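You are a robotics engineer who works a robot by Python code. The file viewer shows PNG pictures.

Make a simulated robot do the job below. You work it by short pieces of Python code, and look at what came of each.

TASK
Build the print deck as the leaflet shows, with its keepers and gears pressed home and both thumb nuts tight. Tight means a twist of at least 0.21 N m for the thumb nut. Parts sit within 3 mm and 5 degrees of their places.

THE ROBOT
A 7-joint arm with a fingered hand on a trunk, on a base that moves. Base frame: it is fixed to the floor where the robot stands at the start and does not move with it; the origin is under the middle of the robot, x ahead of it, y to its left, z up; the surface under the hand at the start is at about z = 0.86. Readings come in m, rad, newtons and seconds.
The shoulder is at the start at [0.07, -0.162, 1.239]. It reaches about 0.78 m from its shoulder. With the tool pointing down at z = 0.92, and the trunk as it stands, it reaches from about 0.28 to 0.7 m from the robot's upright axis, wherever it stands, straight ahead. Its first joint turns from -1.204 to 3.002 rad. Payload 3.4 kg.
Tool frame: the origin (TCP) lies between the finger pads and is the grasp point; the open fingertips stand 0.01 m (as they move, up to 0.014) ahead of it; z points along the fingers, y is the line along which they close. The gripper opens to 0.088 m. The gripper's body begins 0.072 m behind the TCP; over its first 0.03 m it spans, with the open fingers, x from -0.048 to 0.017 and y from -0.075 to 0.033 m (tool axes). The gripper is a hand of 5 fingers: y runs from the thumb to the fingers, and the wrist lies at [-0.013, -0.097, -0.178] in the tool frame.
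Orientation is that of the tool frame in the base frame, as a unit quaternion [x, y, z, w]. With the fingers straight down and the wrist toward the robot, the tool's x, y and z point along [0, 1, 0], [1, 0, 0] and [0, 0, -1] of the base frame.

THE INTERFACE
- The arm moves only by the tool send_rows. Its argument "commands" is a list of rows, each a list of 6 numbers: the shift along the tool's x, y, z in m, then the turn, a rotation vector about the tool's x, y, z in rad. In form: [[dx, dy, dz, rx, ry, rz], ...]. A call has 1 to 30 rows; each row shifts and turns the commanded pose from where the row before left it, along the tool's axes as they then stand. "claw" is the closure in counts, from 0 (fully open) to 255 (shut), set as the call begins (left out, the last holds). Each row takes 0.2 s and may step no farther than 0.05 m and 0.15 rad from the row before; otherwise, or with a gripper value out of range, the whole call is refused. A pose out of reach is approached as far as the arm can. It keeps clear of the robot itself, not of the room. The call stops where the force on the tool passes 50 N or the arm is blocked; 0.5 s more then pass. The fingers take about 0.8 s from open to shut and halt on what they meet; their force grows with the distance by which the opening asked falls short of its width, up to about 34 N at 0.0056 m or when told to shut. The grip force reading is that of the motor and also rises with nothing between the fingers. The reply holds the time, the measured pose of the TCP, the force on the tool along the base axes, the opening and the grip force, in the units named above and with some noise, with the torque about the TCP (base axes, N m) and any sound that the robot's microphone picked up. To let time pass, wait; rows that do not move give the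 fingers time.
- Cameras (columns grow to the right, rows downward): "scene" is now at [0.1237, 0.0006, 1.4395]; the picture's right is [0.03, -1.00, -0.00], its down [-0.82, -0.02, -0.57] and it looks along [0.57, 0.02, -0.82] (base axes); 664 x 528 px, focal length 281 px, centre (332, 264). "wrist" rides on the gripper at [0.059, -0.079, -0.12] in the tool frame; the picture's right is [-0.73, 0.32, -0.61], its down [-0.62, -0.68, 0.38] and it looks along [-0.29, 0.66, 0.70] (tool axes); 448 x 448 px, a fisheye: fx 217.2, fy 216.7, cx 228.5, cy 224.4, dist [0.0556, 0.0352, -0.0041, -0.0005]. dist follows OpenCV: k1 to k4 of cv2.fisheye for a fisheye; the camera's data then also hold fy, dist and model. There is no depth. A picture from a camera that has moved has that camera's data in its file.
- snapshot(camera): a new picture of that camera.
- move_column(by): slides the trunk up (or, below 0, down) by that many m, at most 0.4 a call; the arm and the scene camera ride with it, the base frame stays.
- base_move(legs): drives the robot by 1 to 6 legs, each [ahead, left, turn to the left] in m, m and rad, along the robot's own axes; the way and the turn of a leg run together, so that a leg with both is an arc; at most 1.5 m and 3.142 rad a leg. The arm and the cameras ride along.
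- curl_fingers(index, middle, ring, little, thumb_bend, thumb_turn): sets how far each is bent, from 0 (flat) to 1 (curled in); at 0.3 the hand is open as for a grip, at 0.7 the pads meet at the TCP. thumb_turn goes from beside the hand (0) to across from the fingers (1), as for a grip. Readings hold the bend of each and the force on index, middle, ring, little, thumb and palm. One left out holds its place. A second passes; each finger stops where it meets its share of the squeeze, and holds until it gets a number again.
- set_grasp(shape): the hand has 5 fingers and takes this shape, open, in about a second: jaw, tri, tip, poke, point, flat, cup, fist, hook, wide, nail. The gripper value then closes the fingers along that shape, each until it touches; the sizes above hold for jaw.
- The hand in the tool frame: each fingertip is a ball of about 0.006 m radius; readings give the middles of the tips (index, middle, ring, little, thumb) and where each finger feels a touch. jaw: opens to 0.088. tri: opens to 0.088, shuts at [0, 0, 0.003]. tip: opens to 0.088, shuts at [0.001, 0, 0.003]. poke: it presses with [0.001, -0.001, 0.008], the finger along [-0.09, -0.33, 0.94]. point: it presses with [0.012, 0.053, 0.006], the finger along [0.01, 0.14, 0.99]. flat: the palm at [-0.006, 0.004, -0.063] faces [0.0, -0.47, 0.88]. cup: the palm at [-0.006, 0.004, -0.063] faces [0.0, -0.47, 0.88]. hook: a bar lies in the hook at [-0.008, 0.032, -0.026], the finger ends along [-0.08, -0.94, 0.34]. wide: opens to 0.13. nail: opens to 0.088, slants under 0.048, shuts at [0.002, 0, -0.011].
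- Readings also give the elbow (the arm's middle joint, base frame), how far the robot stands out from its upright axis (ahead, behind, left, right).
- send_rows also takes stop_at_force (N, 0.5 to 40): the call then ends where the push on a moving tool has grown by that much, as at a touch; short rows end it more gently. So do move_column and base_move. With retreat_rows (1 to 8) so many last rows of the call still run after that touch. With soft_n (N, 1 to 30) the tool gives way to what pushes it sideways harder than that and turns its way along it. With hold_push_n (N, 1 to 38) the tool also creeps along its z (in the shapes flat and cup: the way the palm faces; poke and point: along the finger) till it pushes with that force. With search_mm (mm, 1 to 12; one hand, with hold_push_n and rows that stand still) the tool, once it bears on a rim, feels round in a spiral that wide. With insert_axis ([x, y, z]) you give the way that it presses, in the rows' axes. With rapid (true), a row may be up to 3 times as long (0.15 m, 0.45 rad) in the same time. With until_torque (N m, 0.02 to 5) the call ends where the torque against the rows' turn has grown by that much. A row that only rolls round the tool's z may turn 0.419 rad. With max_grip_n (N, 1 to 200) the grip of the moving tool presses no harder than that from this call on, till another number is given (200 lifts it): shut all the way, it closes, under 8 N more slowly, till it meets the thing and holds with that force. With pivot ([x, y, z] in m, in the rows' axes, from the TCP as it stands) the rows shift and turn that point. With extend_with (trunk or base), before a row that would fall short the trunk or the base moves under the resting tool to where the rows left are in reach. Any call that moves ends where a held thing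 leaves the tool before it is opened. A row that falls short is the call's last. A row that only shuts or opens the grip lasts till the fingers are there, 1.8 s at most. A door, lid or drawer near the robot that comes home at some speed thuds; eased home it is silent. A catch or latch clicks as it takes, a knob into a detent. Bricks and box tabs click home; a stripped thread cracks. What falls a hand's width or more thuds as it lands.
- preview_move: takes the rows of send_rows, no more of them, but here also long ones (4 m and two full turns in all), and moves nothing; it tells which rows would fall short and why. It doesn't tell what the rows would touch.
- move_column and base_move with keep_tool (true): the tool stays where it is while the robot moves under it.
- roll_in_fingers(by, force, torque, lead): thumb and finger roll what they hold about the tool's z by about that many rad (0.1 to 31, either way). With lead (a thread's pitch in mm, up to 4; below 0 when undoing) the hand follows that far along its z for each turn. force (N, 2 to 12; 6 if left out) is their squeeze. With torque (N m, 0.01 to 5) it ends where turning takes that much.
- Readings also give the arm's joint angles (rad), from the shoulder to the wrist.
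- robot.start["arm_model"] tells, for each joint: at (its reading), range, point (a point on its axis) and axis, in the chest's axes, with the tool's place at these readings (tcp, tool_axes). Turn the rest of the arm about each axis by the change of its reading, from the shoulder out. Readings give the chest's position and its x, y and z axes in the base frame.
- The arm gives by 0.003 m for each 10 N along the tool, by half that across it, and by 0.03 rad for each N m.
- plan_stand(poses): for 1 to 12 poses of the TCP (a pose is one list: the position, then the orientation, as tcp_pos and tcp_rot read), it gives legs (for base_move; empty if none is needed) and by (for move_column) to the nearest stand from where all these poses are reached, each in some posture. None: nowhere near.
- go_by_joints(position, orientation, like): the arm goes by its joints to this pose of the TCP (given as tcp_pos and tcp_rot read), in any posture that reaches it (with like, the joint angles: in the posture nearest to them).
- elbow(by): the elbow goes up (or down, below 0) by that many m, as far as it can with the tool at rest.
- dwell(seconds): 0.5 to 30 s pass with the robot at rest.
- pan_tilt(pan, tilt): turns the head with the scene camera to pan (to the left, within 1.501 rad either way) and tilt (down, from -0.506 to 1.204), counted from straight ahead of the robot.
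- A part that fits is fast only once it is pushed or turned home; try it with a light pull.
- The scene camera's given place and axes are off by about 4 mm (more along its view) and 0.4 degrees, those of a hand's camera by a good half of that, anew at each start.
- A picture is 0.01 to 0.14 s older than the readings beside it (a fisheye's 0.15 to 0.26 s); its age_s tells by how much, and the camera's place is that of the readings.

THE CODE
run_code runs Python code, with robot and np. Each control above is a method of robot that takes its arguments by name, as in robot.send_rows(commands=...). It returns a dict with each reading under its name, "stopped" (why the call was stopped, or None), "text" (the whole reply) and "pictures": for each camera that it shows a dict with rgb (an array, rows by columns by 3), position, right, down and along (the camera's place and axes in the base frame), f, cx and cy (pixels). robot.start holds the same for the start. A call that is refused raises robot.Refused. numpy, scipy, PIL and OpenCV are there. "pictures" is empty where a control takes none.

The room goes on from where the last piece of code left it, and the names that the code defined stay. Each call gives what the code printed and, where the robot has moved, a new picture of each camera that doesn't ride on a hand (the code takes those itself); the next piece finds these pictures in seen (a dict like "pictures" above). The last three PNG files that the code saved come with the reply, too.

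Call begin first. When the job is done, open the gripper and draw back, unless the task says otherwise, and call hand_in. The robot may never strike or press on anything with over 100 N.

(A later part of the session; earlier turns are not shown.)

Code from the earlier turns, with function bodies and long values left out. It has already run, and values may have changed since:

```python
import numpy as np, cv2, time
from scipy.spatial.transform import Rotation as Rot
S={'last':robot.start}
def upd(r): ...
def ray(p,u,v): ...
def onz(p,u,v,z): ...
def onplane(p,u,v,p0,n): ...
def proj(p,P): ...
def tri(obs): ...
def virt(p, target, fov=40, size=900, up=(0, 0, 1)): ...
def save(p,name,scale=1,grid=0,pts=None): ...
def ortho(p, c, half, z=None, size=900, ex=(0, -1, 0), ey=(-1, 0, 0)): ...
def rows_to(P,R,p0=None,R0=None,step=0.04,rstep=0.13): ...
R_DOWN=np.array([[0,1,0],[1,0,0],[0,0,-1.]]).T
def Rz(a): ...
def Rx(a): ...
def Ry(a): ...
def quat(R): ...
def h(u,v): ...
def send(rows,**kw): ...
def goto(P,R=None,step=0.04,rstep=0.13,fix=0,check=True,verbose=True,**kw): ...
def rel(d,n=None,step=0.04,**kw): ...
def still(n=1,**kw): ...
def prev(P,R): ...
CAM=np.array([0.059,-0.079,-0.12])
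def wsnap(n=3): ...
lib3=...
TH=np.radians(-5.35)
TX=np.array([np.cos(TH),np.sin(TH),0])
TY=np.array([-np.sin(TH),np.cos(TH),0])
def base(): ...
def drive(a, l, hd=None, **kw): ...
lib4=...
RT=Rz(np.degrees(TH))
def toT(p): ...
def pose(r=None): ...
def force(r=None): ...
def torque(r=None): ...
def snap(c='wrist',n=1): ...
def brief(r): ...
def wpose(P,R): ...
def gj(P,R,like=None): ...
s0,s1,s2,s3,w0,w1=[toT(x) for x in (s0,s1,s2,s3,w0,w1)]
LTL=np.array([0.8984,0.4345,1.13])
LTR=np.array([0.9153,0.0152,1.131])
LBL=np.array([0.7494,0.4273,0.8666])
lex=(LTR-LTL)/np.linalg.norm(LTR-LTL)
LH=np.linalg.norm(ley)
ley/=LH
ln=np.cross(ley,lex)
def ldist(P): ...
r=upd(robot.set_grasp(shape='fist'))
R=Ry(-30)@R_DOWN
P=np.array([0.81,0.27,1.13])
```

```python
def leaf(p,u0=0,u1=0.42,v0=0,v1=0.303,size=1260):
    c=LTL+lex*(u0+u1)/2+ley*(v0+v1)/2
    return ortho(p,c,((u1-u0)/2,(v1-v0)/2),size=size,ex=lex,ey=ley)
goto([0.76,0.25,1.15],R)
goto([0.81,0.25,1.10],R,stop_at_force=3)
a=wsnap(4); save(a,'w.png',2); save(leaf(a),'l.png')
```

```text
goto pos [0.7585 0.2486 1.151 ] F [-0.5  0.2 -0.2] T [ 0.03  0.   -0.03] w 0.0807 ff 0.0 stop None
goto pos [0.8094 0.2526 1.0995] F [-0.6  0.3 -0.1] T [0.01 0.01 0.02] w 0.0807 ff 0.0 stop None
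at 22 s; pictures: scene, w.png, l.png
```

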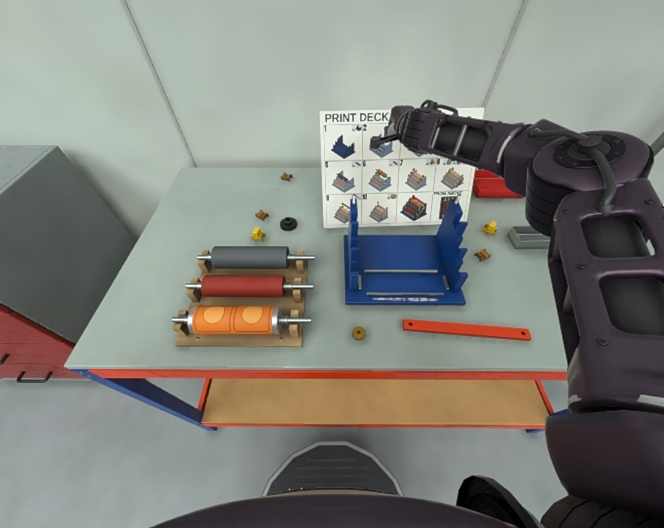

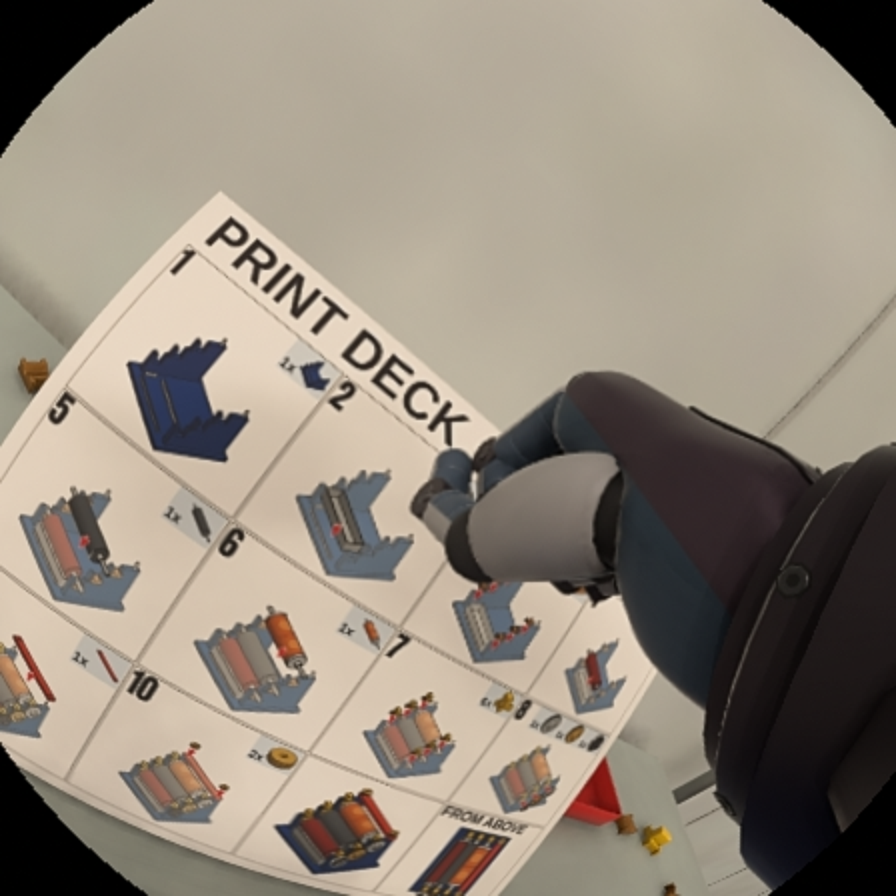

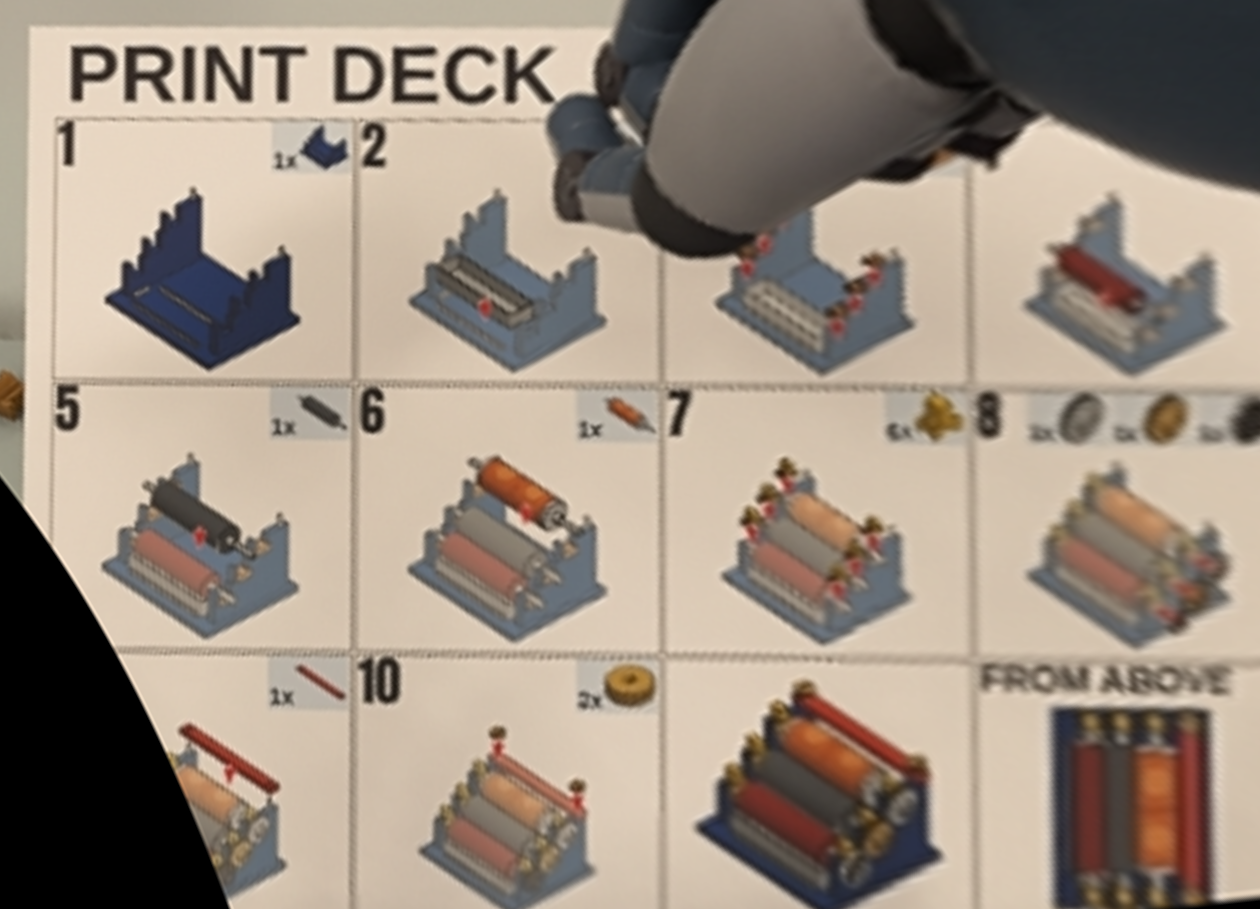

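```python
goto([0.81,0.12,1.11],R); a1=wsnap(4); save(leaf(a1,0.1,0.44,0,0.32),'l1.png')
goto([0.80,0.0,1.10],R); a2=wsnap(4); save(leaf(a2,0.1,0.44,0,0.32),'l2.png')
for n,uv in [('TL',(221,191))]:
    pass
save(a2,'w.png',2)
```

```text
goto pos [0.811  0.1191 1.1104] F [-0.5  0.1 -0.9] T [-0.02  0.03  0.  ] w 0.0807 ff 0.2 stop None
Traceback (most recent call last):
  File "code11", line 3, in <module>
    goto([0.80,0.0,1.10],R); a2=wsnap(4); save(leaf(a2,0.1,0.44,0,0.32),'l2.png')
    ~~~~^^^^^^^^^^^^^^^^^^^
RuntimeError: NOT IN REACH: would fall short: row 1 (row 1: the arm is stretched; short by 0.029 m and 0.0 rad; no clear posture reaches the last pose from here; it does with the base 0.1 m ahead and 0.0 to the left; with extend_with the robot looks for a place from which the rows are in reach)
fingertips at the last pose, as now bent (base frame): [[0.769, -0.067, 1.141], [0.767, -0.08, 1.139], [0.762, -0.092, 1.141], [0.759, -0.102, 1.145], [0.803, -0.059, 1.122]]
at 23 s; pictures: scene, l1.png
```

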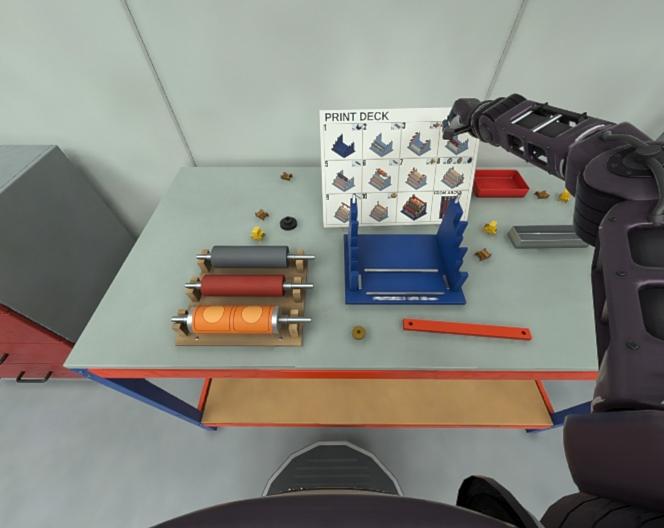

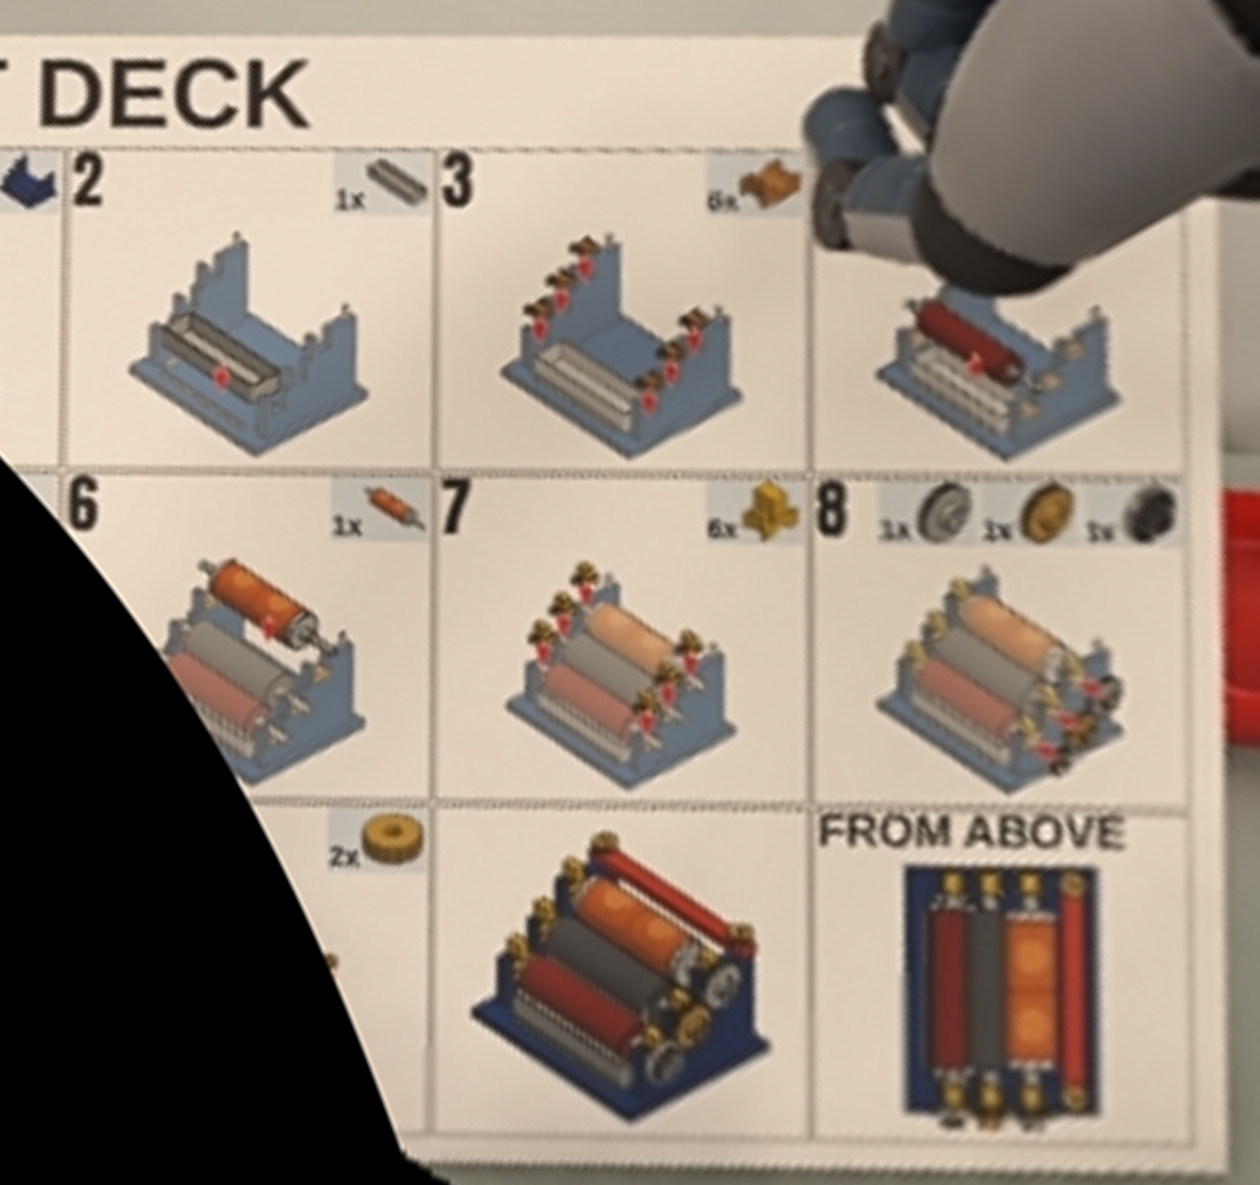

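```python
goto([0.70,0.15,1.15],R)
drive(0.035,0.2)
goto([0.80,0.0,1.10],R)
a2=wsnap(4)
goto([0.775,-0.01,1.03],R,stop_at_force=3)
a3=wsnap(6); save(leaf(a3,0.2,0.44,0.1,0.32),'l2.png'); save(a3,'w.png',2)
print(ldist(pose()[0]))
```

```text
goto pos [0.699  0.1501 1.1498] F [-0.5 -0.  -0.9] T [-0.01  0.03  0.05] w 0.0807 ff 0.0 stop None
drive None a,l,hd 0.0347 0.2019 -5.27 pos [ 0.7006 -0.0561  1.1503] F [ 0.2  0.1 -0.2] T [ 0.   -0.01 -0.02] w 0.0807 ff 0.1 stop None
goto pos [0.7989 0.0012 1.0995] F [-0.2  0.6  0.4] T [0. 0. 0.] w 0.0807 ff 0.1 stop None
goto pos [ 0.7765 -0.0114  1.031 ] F [-0.6 -0.3  0.1] T [ 0.02 -0.03 -0.02] w 0.0807 ff 0.1 stop None
0.07226668738438097
at 32 s; pictures: scene, l2.png, w.png
```

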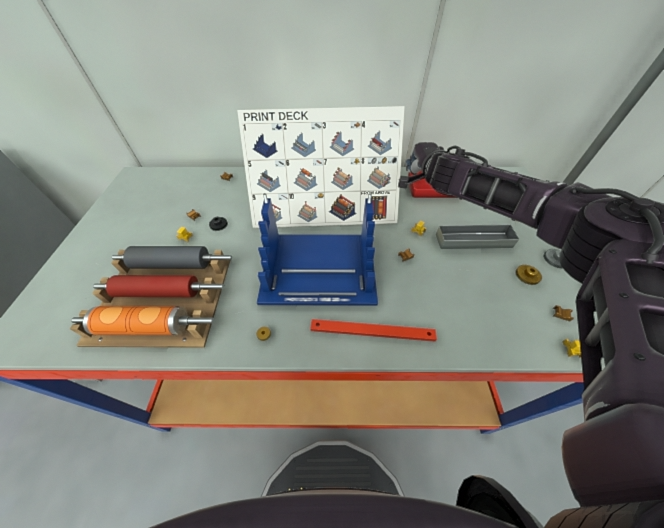

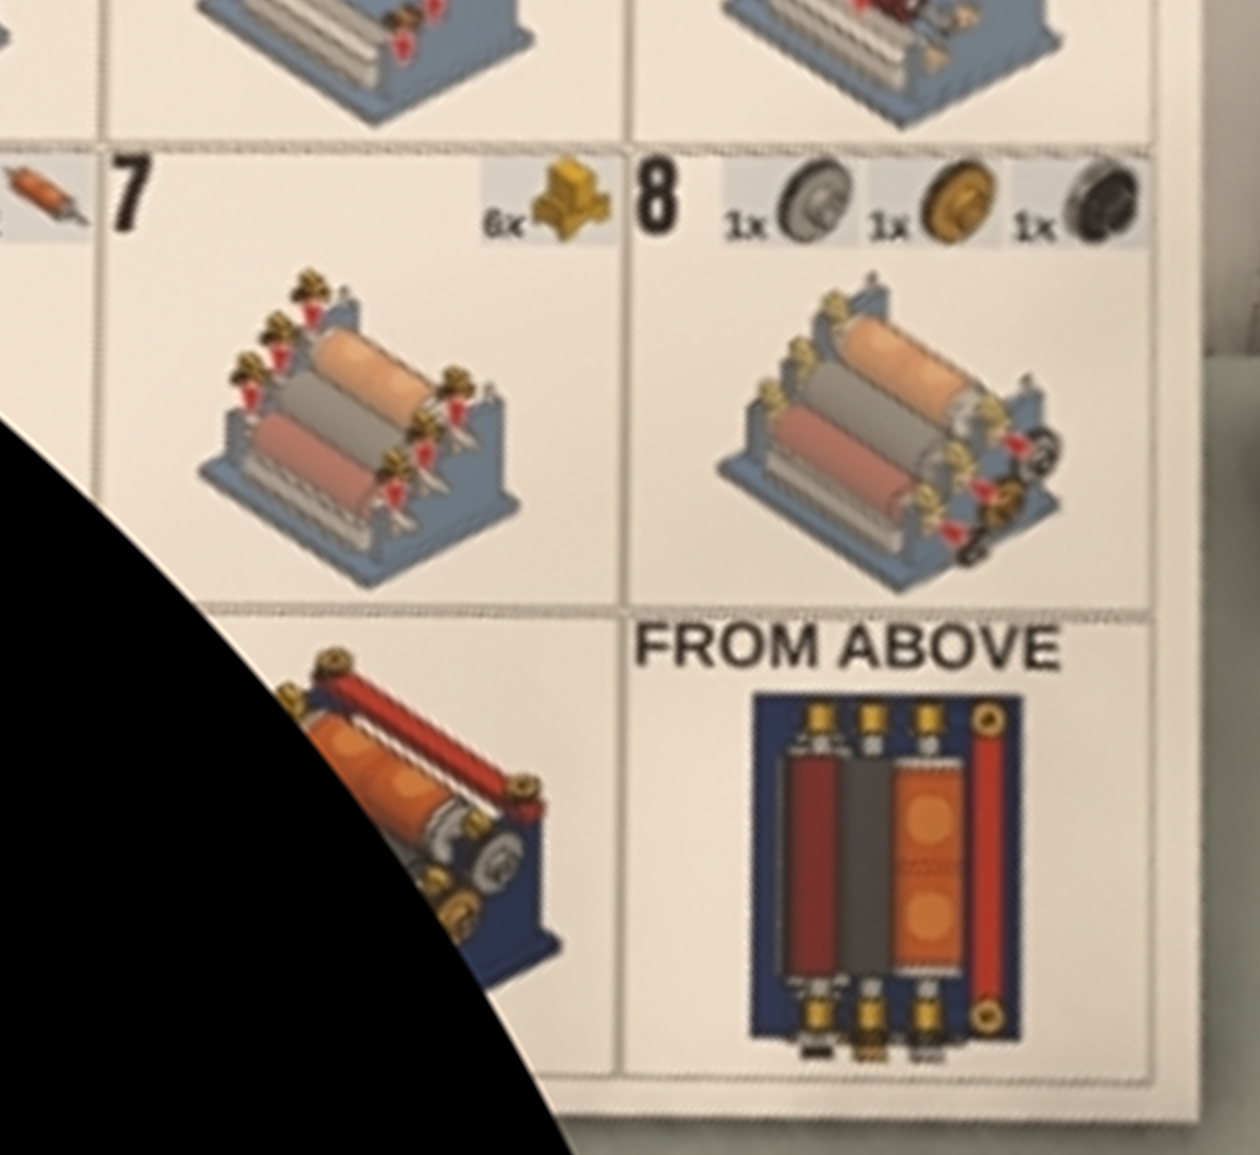

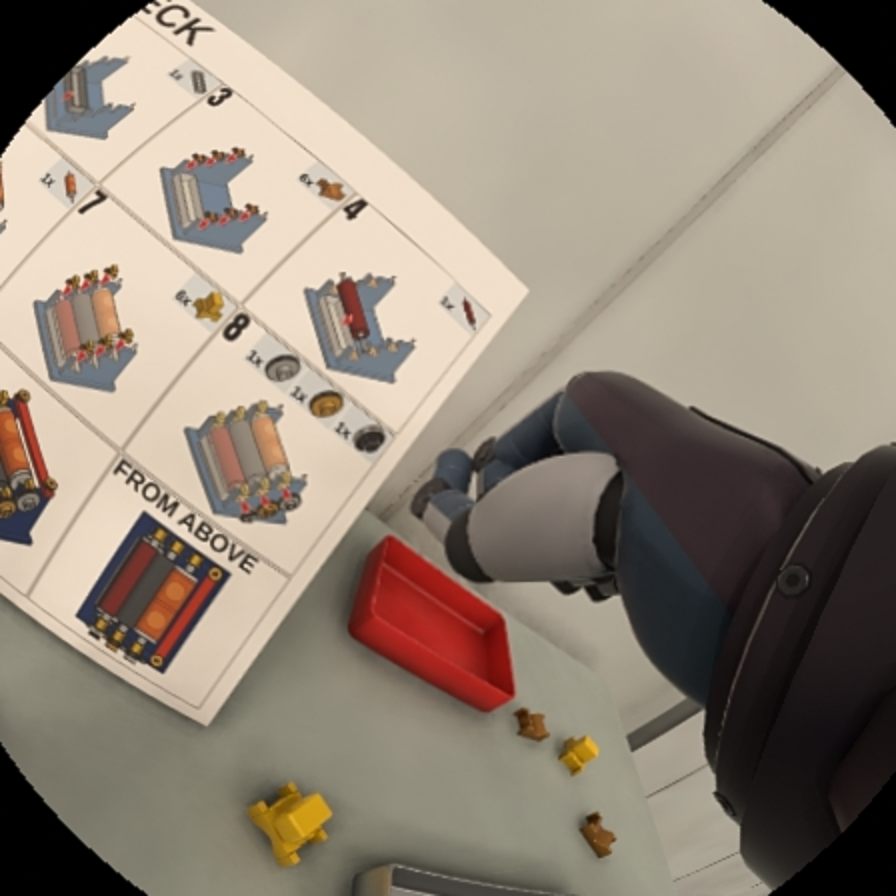

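```python
goto([0.72,-0.08,1.15],R)
for yaw in (30,45,60):
  for P in ([0.8,-0.08,1.15],[0.85,-0.08,1.2],[0.85,0.1,1.25],[0.85,0.1,1.3]):
    print(yaw,P,prev(P,Rz(yaw)@Ry(-30)@R_DOWN)[:200].replace('\n','|'))
```

```text
goto pos [ 0.7184 -0.0801  1.1492] F [-0.2  0.1  0.3] T [-0.01  0.05  0.  ] w 0.0807 ff 0.0 stop None
30 [0.8, -0.08, 1.15] would fall short: row 2 (row 2: the arm is stretched; short by 0.012 m and 0.07 rad; no clear posture reaches the last pose from here; it does with the base 0.1 m ahead and 0.0 to the left; it does wi
30 [0.85, -0.08, 1.2] would fall short: row 2 (row 2: the arm is stretched; short by 0.051 m and 0.192 rad; no clear posture reaches the last pose from here; it does with the base 0.2 m ahead and 0.0 to the left; with exte
30 [0.85, 0.1, 1.25] would fall short: row 2 (row 2: the arm is stretched; short by 0.058 m and 0.122 rad; no clear posture reaches the last pose from here; it does with the base 0.1 m ahead and 0.0 to the left; with exte
30 [0.85, 0.1, 1.3] would fall short: row 2 (row 2: the arm is stretched; short by 0.074 m and 0.14 rad; no clear posture reaches the last pose from here; it does with the base 0.1 m ahead and 0.0 to the left; with exten
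45 [0.8, -0.08, 1.15] would fall short: row 2 (row 2: the arm is stretched; short by 0.026 m and 0.244 rad; no clear posture reaches the last pose from here; it does with the base 0.2 m ahead and 0.0 to the left; with exte
45 [0.85, -0.08, 1.2] would fall short: row 2 (row 2: the arm is stretched; short by 0.065 m and 0.367 rad; no clear posture reaches the last pose from here; it does with the base 0.2 m ahead and 0.0 to the left; with exte
45 [0.85, 0.1, 1.25] would fall short: row 2 (row 2: the arm is stretched; short by 0.082 m and 0.279 rad; no clear posture reaches the last pose from here; it does with the base 0.2 m ahead and 0.0 to the left; with exte
45 [0.85, 0.1, 1.3] would fall short: row 2 (row 2: the arm is stretched; short by 0.097 m and 0.279 rad; no clear posture reaches the last pose from here; it does with the base 0.2 m ahead and 0.0 to the left; with exte
60 [0.8, -0.08, 1.15] would fall short: row 2, 3 (row 2: the arm is stretched; short by 0.008 m and 0.087 rad; no clear posture reaches the last pose from here; it does with the base 0.2 m ahead and 0.0 to the left; with e
60 [0.85, -0.08, 1.2] would fall short: row 2, 3 (row 2: the arm is stretched; short by 0.028 m and 0.209 rad; no clear posture reaches the last pose from here; it does with the base 0.3 m ahead and 0.0 to the left; with e
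60 [0.85, 0.1, 1.25] would fall short: row 2, 3 (row 2: the arm is stretched; short by 0.023 m and 0.105 rad; no clear posture reaches the last pose from here; it does with the base 0.2 m ahead and 0.0 to the left; with e
60 [0.85, 0.1, 1.3] would fall short: row 2, 3 (row 2: the arm is stretched; short by 0.03 m and 0.122 rad; no clear posture reaches the last pose from here; it does with the base 0.2 m ahead and 0.0 to the left; with ex
at 33 s; pictures: scene
```

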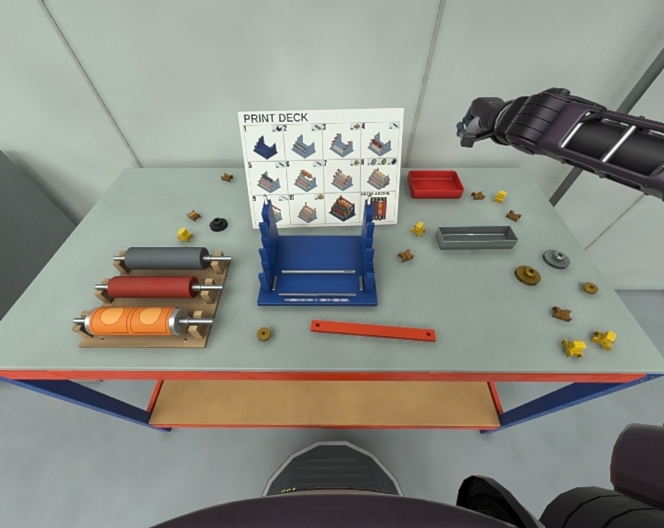

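```python
s4=snap('scene',4)
goto([0.55,-0.05,1.15],R_DOWN)
drive(0.03,-0.35)
r=upd(robot.pan_tilt(pan=0.35,tilt=0.8)); s5=snap('scene',4); save(s5,'s.png',2)
R=Rz(50)@Ry(-20)@R_DOWN
print(prev([0.72,-0.35,1.15],R))
goto([0.72,-0.35,1.15],R)
a=wsnap(3); save(a,'w.png',2)
```

```text
goto pos [ 0.5512 -0.0482  1.1505] F [ 0.2 -0.1 -0.3] T [-0.03  0.01  0.  ] w 0.0807 ff 0.1 stop None
drive None a,l,hd 0.0245 -0.3525 -5.21 pos [ 0.5463 -0.6021  1.1498] F [ 0.7 -0.3  0.5] T [ 0.01 -0.02 -0.05] w 0.0807 ff 0.0 stop None
every row is in reach
fingertips at the last pose, as now bent (base frame): [[0.666, -0.427, 1.194], [0.674, -0.438, 1.193], [0.681, -0.449, 1.196], [0.687, -0.457, 1.199], [0.679, -0.399, 1.171]]
goto pos [ 0.7199 -0.3514  1.1491] F [0.4 0.4 0.8] T [ 0.01 -0.02  0.  ] w 0.0807 ff 0.0 stop None
at 44 s; pictures: scene, s.png, w.png
```

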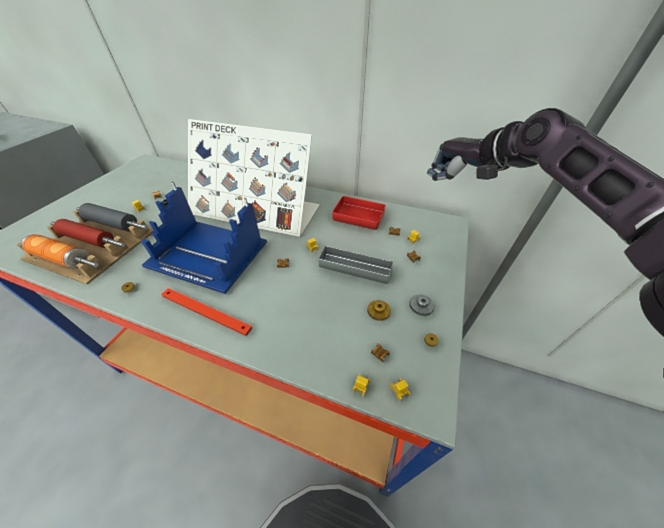

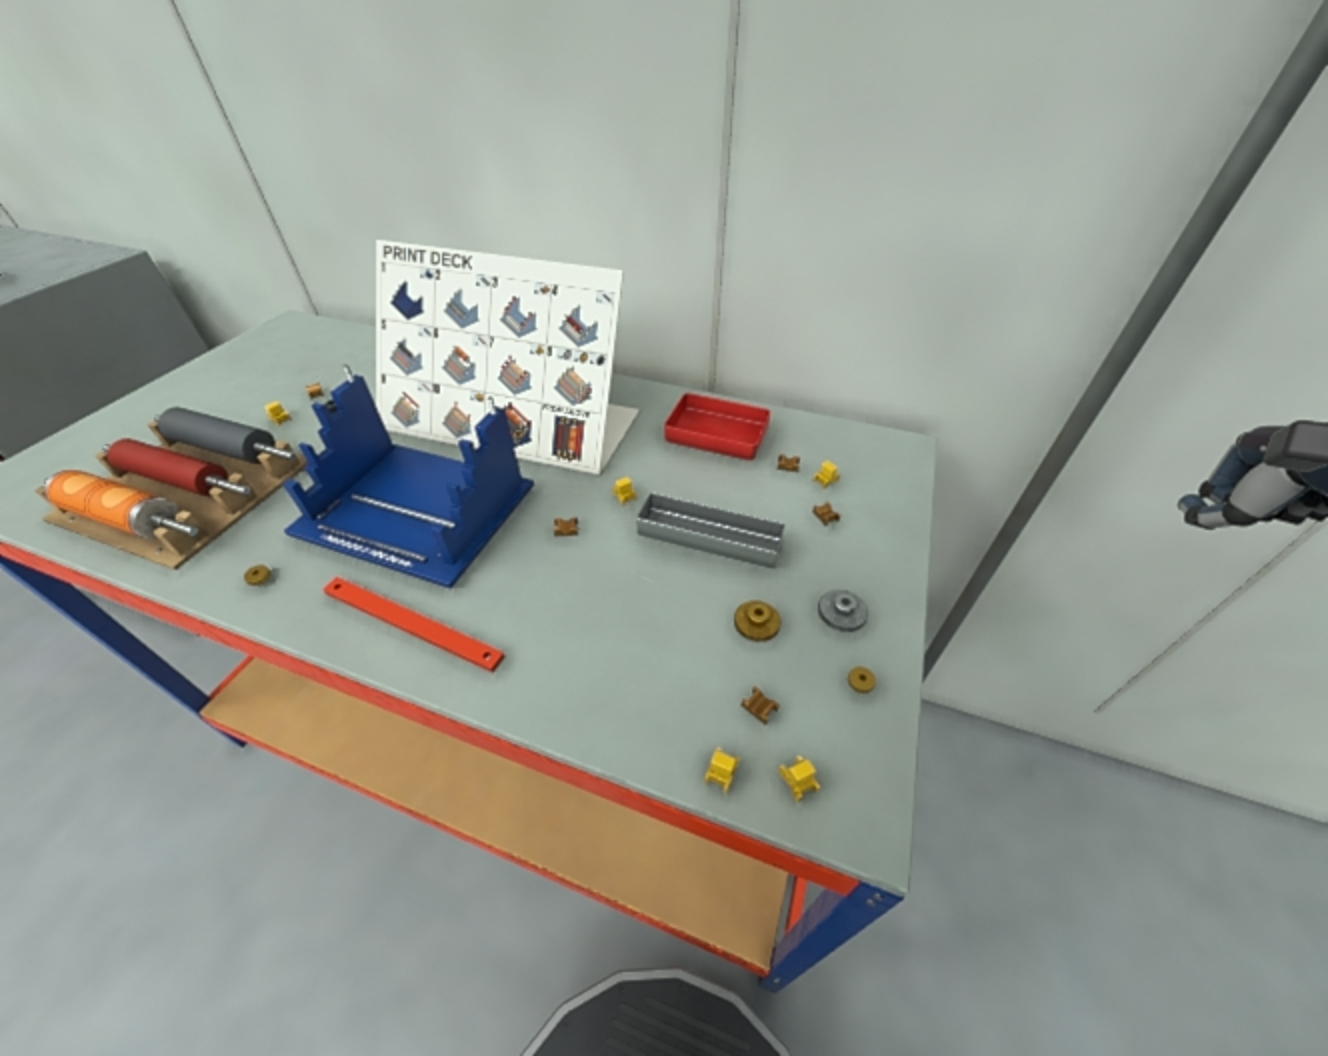

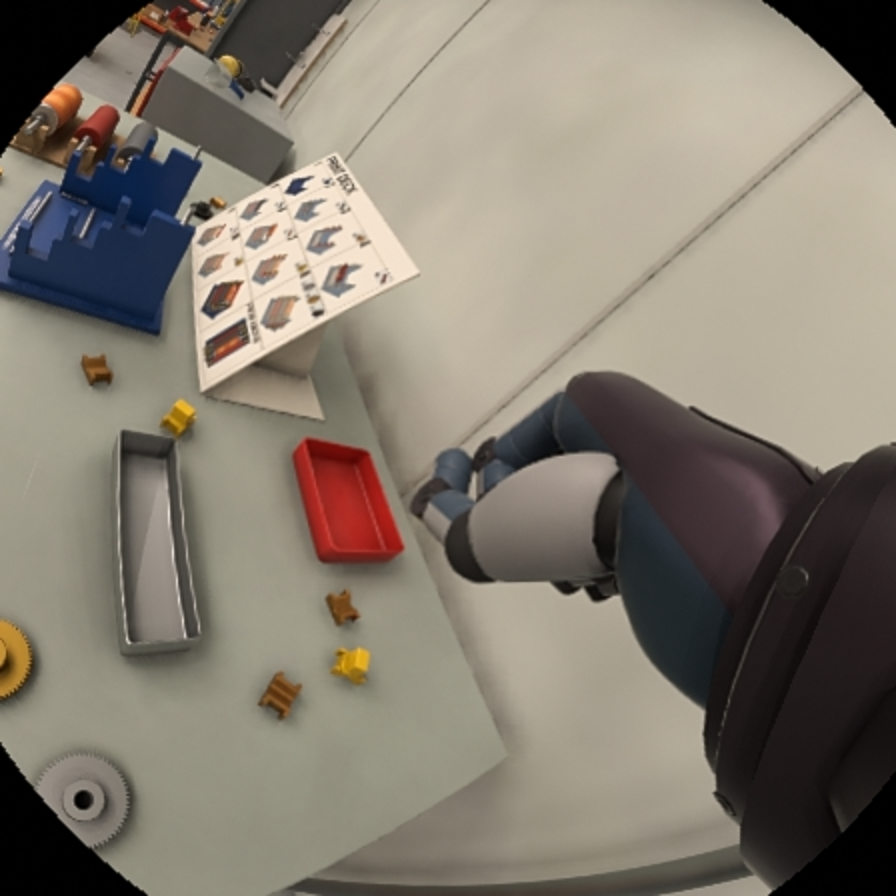

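```python
parts={}
for n,a,b in [('b1',(718,459),(566,526)),('b2',(902,355),(788,462)),('b3',(962,401),(826,513)),('b4',(995,597),(760,705)),('k1',(759,410),(625,489)),('k2',(946,361),(826,472)),('k3',(995,663),(722,769)),('k4',(1063,654),(801,777)),
  ('gB',(956,512),(759,612)),('gS',(1026,486),(845,602)),('n2',(1072,554),(862,679)),('k5',(314,382),(277,411)),('b5',(341,349),(315,390))]:
    X,e=tri([(s1,*h(*a)),(s5,*h(*b))]); parts[n]=X; print(n,X,e)
print('b6',tri([(s1,*h(417,283)),(s3,*h(573,354))]))
goto([0.5,-0.38,1.05],R_DOWN)
goto([0.5,-0.38,0.94],R_DOWN,stop_at_force=4)
a=wsnap(4); save(a,'w.png',2)
```

```text
b1 [0.6394 0.0023 0.873 ] [array([-0. ,  0.4]), array([ 0.1, -0.4])]
b2 [ 0.89   -0.2688  0.8753] [array([-0.1,  0.3]), array([ 0.1, -0.3])]
b3 [ 0.7963 -0.3449  0.8722] [array([-0.1,  0.5]), array([ 0.1, -0.5])]
b4 [ 0.4674 -0.3241  0.8719] [array([0.1, 0.9]), array([ 0.2, -1. ])]
k1 [ 0.7352 -0.0494  0.8792] [array([-0. ,  0.2]), array([ 0.1, -0.2])]
k2 [ 0.8743 -0.3303  0.8831] [array([-0., -0.]), array([ 0.1, -0. ])]
k3 [ 0.3839 -0.3044  0.8773] [array([0.1, 0.9]), array([ 0.2, -1. ])]
k4 [ 0.4051 -0.3806  0.8731] [array([0.1, 0.9]), array([ 0.1, -1. ])]
gB [ 0.578  -0.2948  0.8839] [array([-0. ,  0.2]), array([ 0.1, -0.2])]
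gS [ 0.6326 -0.3919  0.8816] [array([-0.1,  0.5]), array([ 0.1, -0.5])]
n2 [ 0.536  -0.4252  0.875 ] [array([0. , 0.8]), array([ 0.1, -0.9])]
k5 [0.7082 0.6049 0.8862] [array([0.1, 0.4]), array([-0. , -0.3])]
b5 [0.7958 0.6087 0.8773] [array([0.2, 0.6]), array([-0. , -0.5])]
b6 (array([0.9871, 0.5579, 0.8798]), [array([-0.1, -0.1]), array([0.1, 0.1])])
goto pos [ 0.5001 -0.3794  1.05  ] F [0.2 0.1 0. ] T [-0.    0.01 -0.02] w 0.0807 ff 0.1 stop None
goto pos [ 0.5011 -0.3802  0.94  ] F [ 0.  -0.4  0.3] T [-0.03 -0.03 -0.04] w 0.0807 ff 0.0 stop None
at 51 s; pictures: scene, w.png
```

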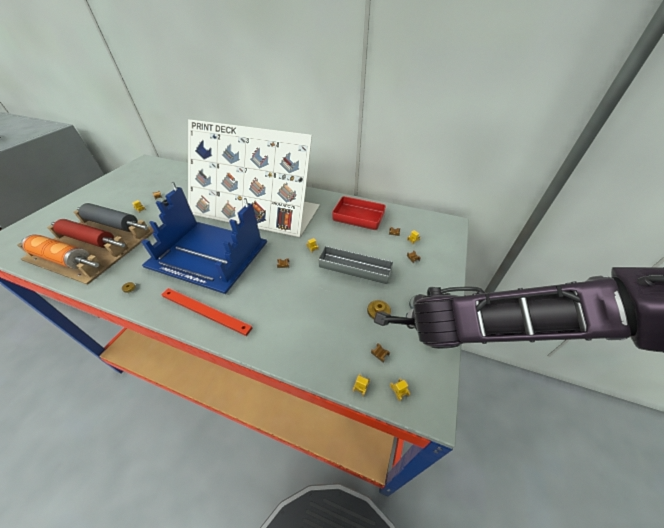

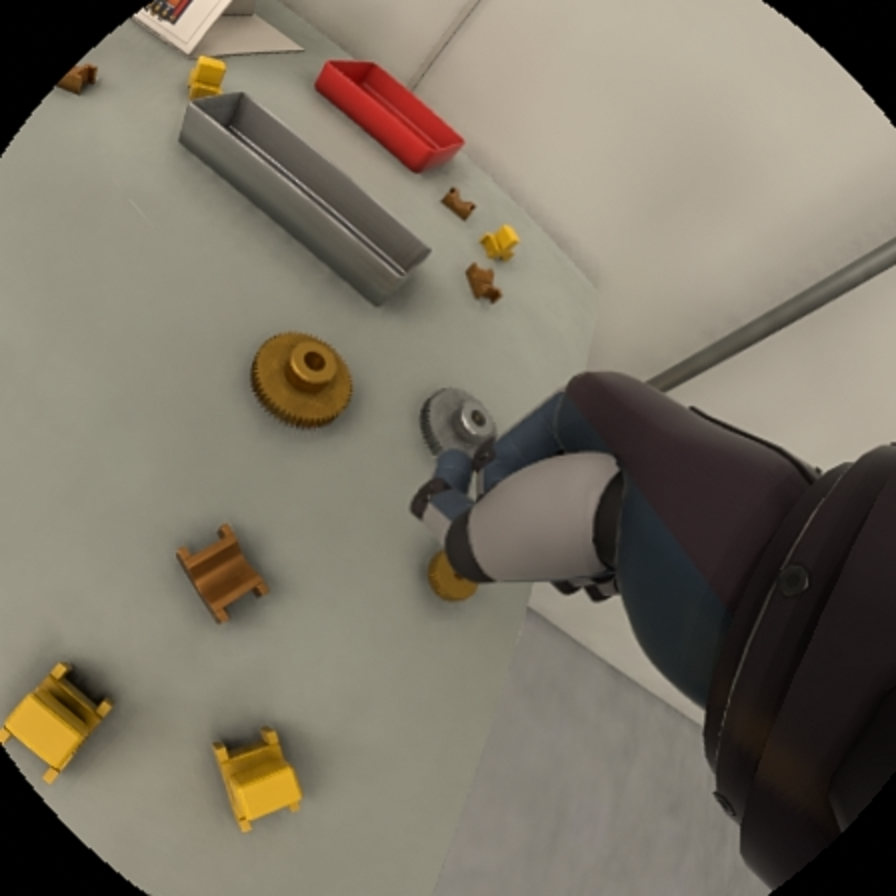

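```python
cal=[a]
views=[([0.55,-0.38,0.93],0,0),([0.46,-0.38,0.94],0,0),([0.52,-0.30,0.94],45,0),([0.48,-0.25,0.95],80,0),([0.47,-0.42,0.94],-40,0),([0.42,-0.35,0.95],20,-30),([0.58,-0.36,0.96],10,20),([0.55,-0.38,1.05],0,0)]
for P,yaw,pit in views:
    R=Rz(yaw)@Ry(pit)@R_DOWN
    try:
        goto(P,R,verbose=False); still(1); cal.append(wsnap(3)); print('ok',P,yaw,pit,S['last']['joint angles'])
    except RuntimeError as e: print(P,yaw,pit,str(e)[:300])
def tile(imgs,cols):
    H=max(i.shape[0] for i in imgs);Wd=max(i.shape[1] for i in imgs)
    rows=(len(imgs)+cols-1)//cols; out=np.zeros((rows*H,cols*Wd,3),np.uint8)
    for k,i in enumerate(imgs): out[k//cols*H:k//cols*H+i.shape[0],k%cols*Wd:k%cols*Wd+i.shape[1]]=i
    return out
save(tile([c['rgb'] for c in cal],3),'t.png')
def zoom(p,P,half=0.035,size=400,up=(0,0,1)):
    d=np.linalg.norm(np.array(P)-p['position'])
    return virt(p,P,np.degrees(2*np.arctan(half/d)),size,up)
save(tile([zoom(c,parts['b4'],0.03,up=(1,0,1))['rgb'] for c in cal],3),'b.png')
save(tile([zoom(c,parts['k4'],0.035,up=(1,0,1))['rgb'] for c in cal],3),'k.png')
```

```text
ok [0.55, -0.38, 0.93] 0 0 [1.669, 0.375, -2.166, 1.826, 0.763, -1.065, 1.843]
ok [0.46, -0.38, 0.94] 0 0 [1.7, 0.417, -2.155, 2.21, 0.689, -1.319, 2.058]
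ok [0.52, -0.3, 0.94] 45 0 [1.759, 0.272, -2.248, 1.784, 0.836, -0.527, 1.271]
ok [0.48, -0.25, 0.95] 80 0 [1.754, 0.202, -2.217, 1.672, 1.801, -0.305, -0.108]
ok [0.47, -0.42, 0.94] -40 0 [1.77, 0.22, -2.32, 2.039, 1.042, -1.421, 2.667]
[0.42, -0.35, 0.95] 20 -30 NOT IN REACH: would fall short: row 2, 3 (row 2: joint 3, 6 at its end (1 is at the shoulder); short by 0.024 m and 0.332 rad; another posture of the arm reaches the last pose; with extend_with the robot looks for a place from which the rows are in reach)
fingertips at the last pose, as now bent (ba
ok [0.58, -0.36, 0.96] 10 20 [1.679, 0.258, -2.066, 1.356, 1.525, -0.962, 0.984]
ok [0.55, -0.38, 1.05] 0 0 [1.958, 0.421, -2.114, 1.929, 1.061, -1.082, 1.709]
at 67 s; pictures: scene, t.png, b.png, k.png
```

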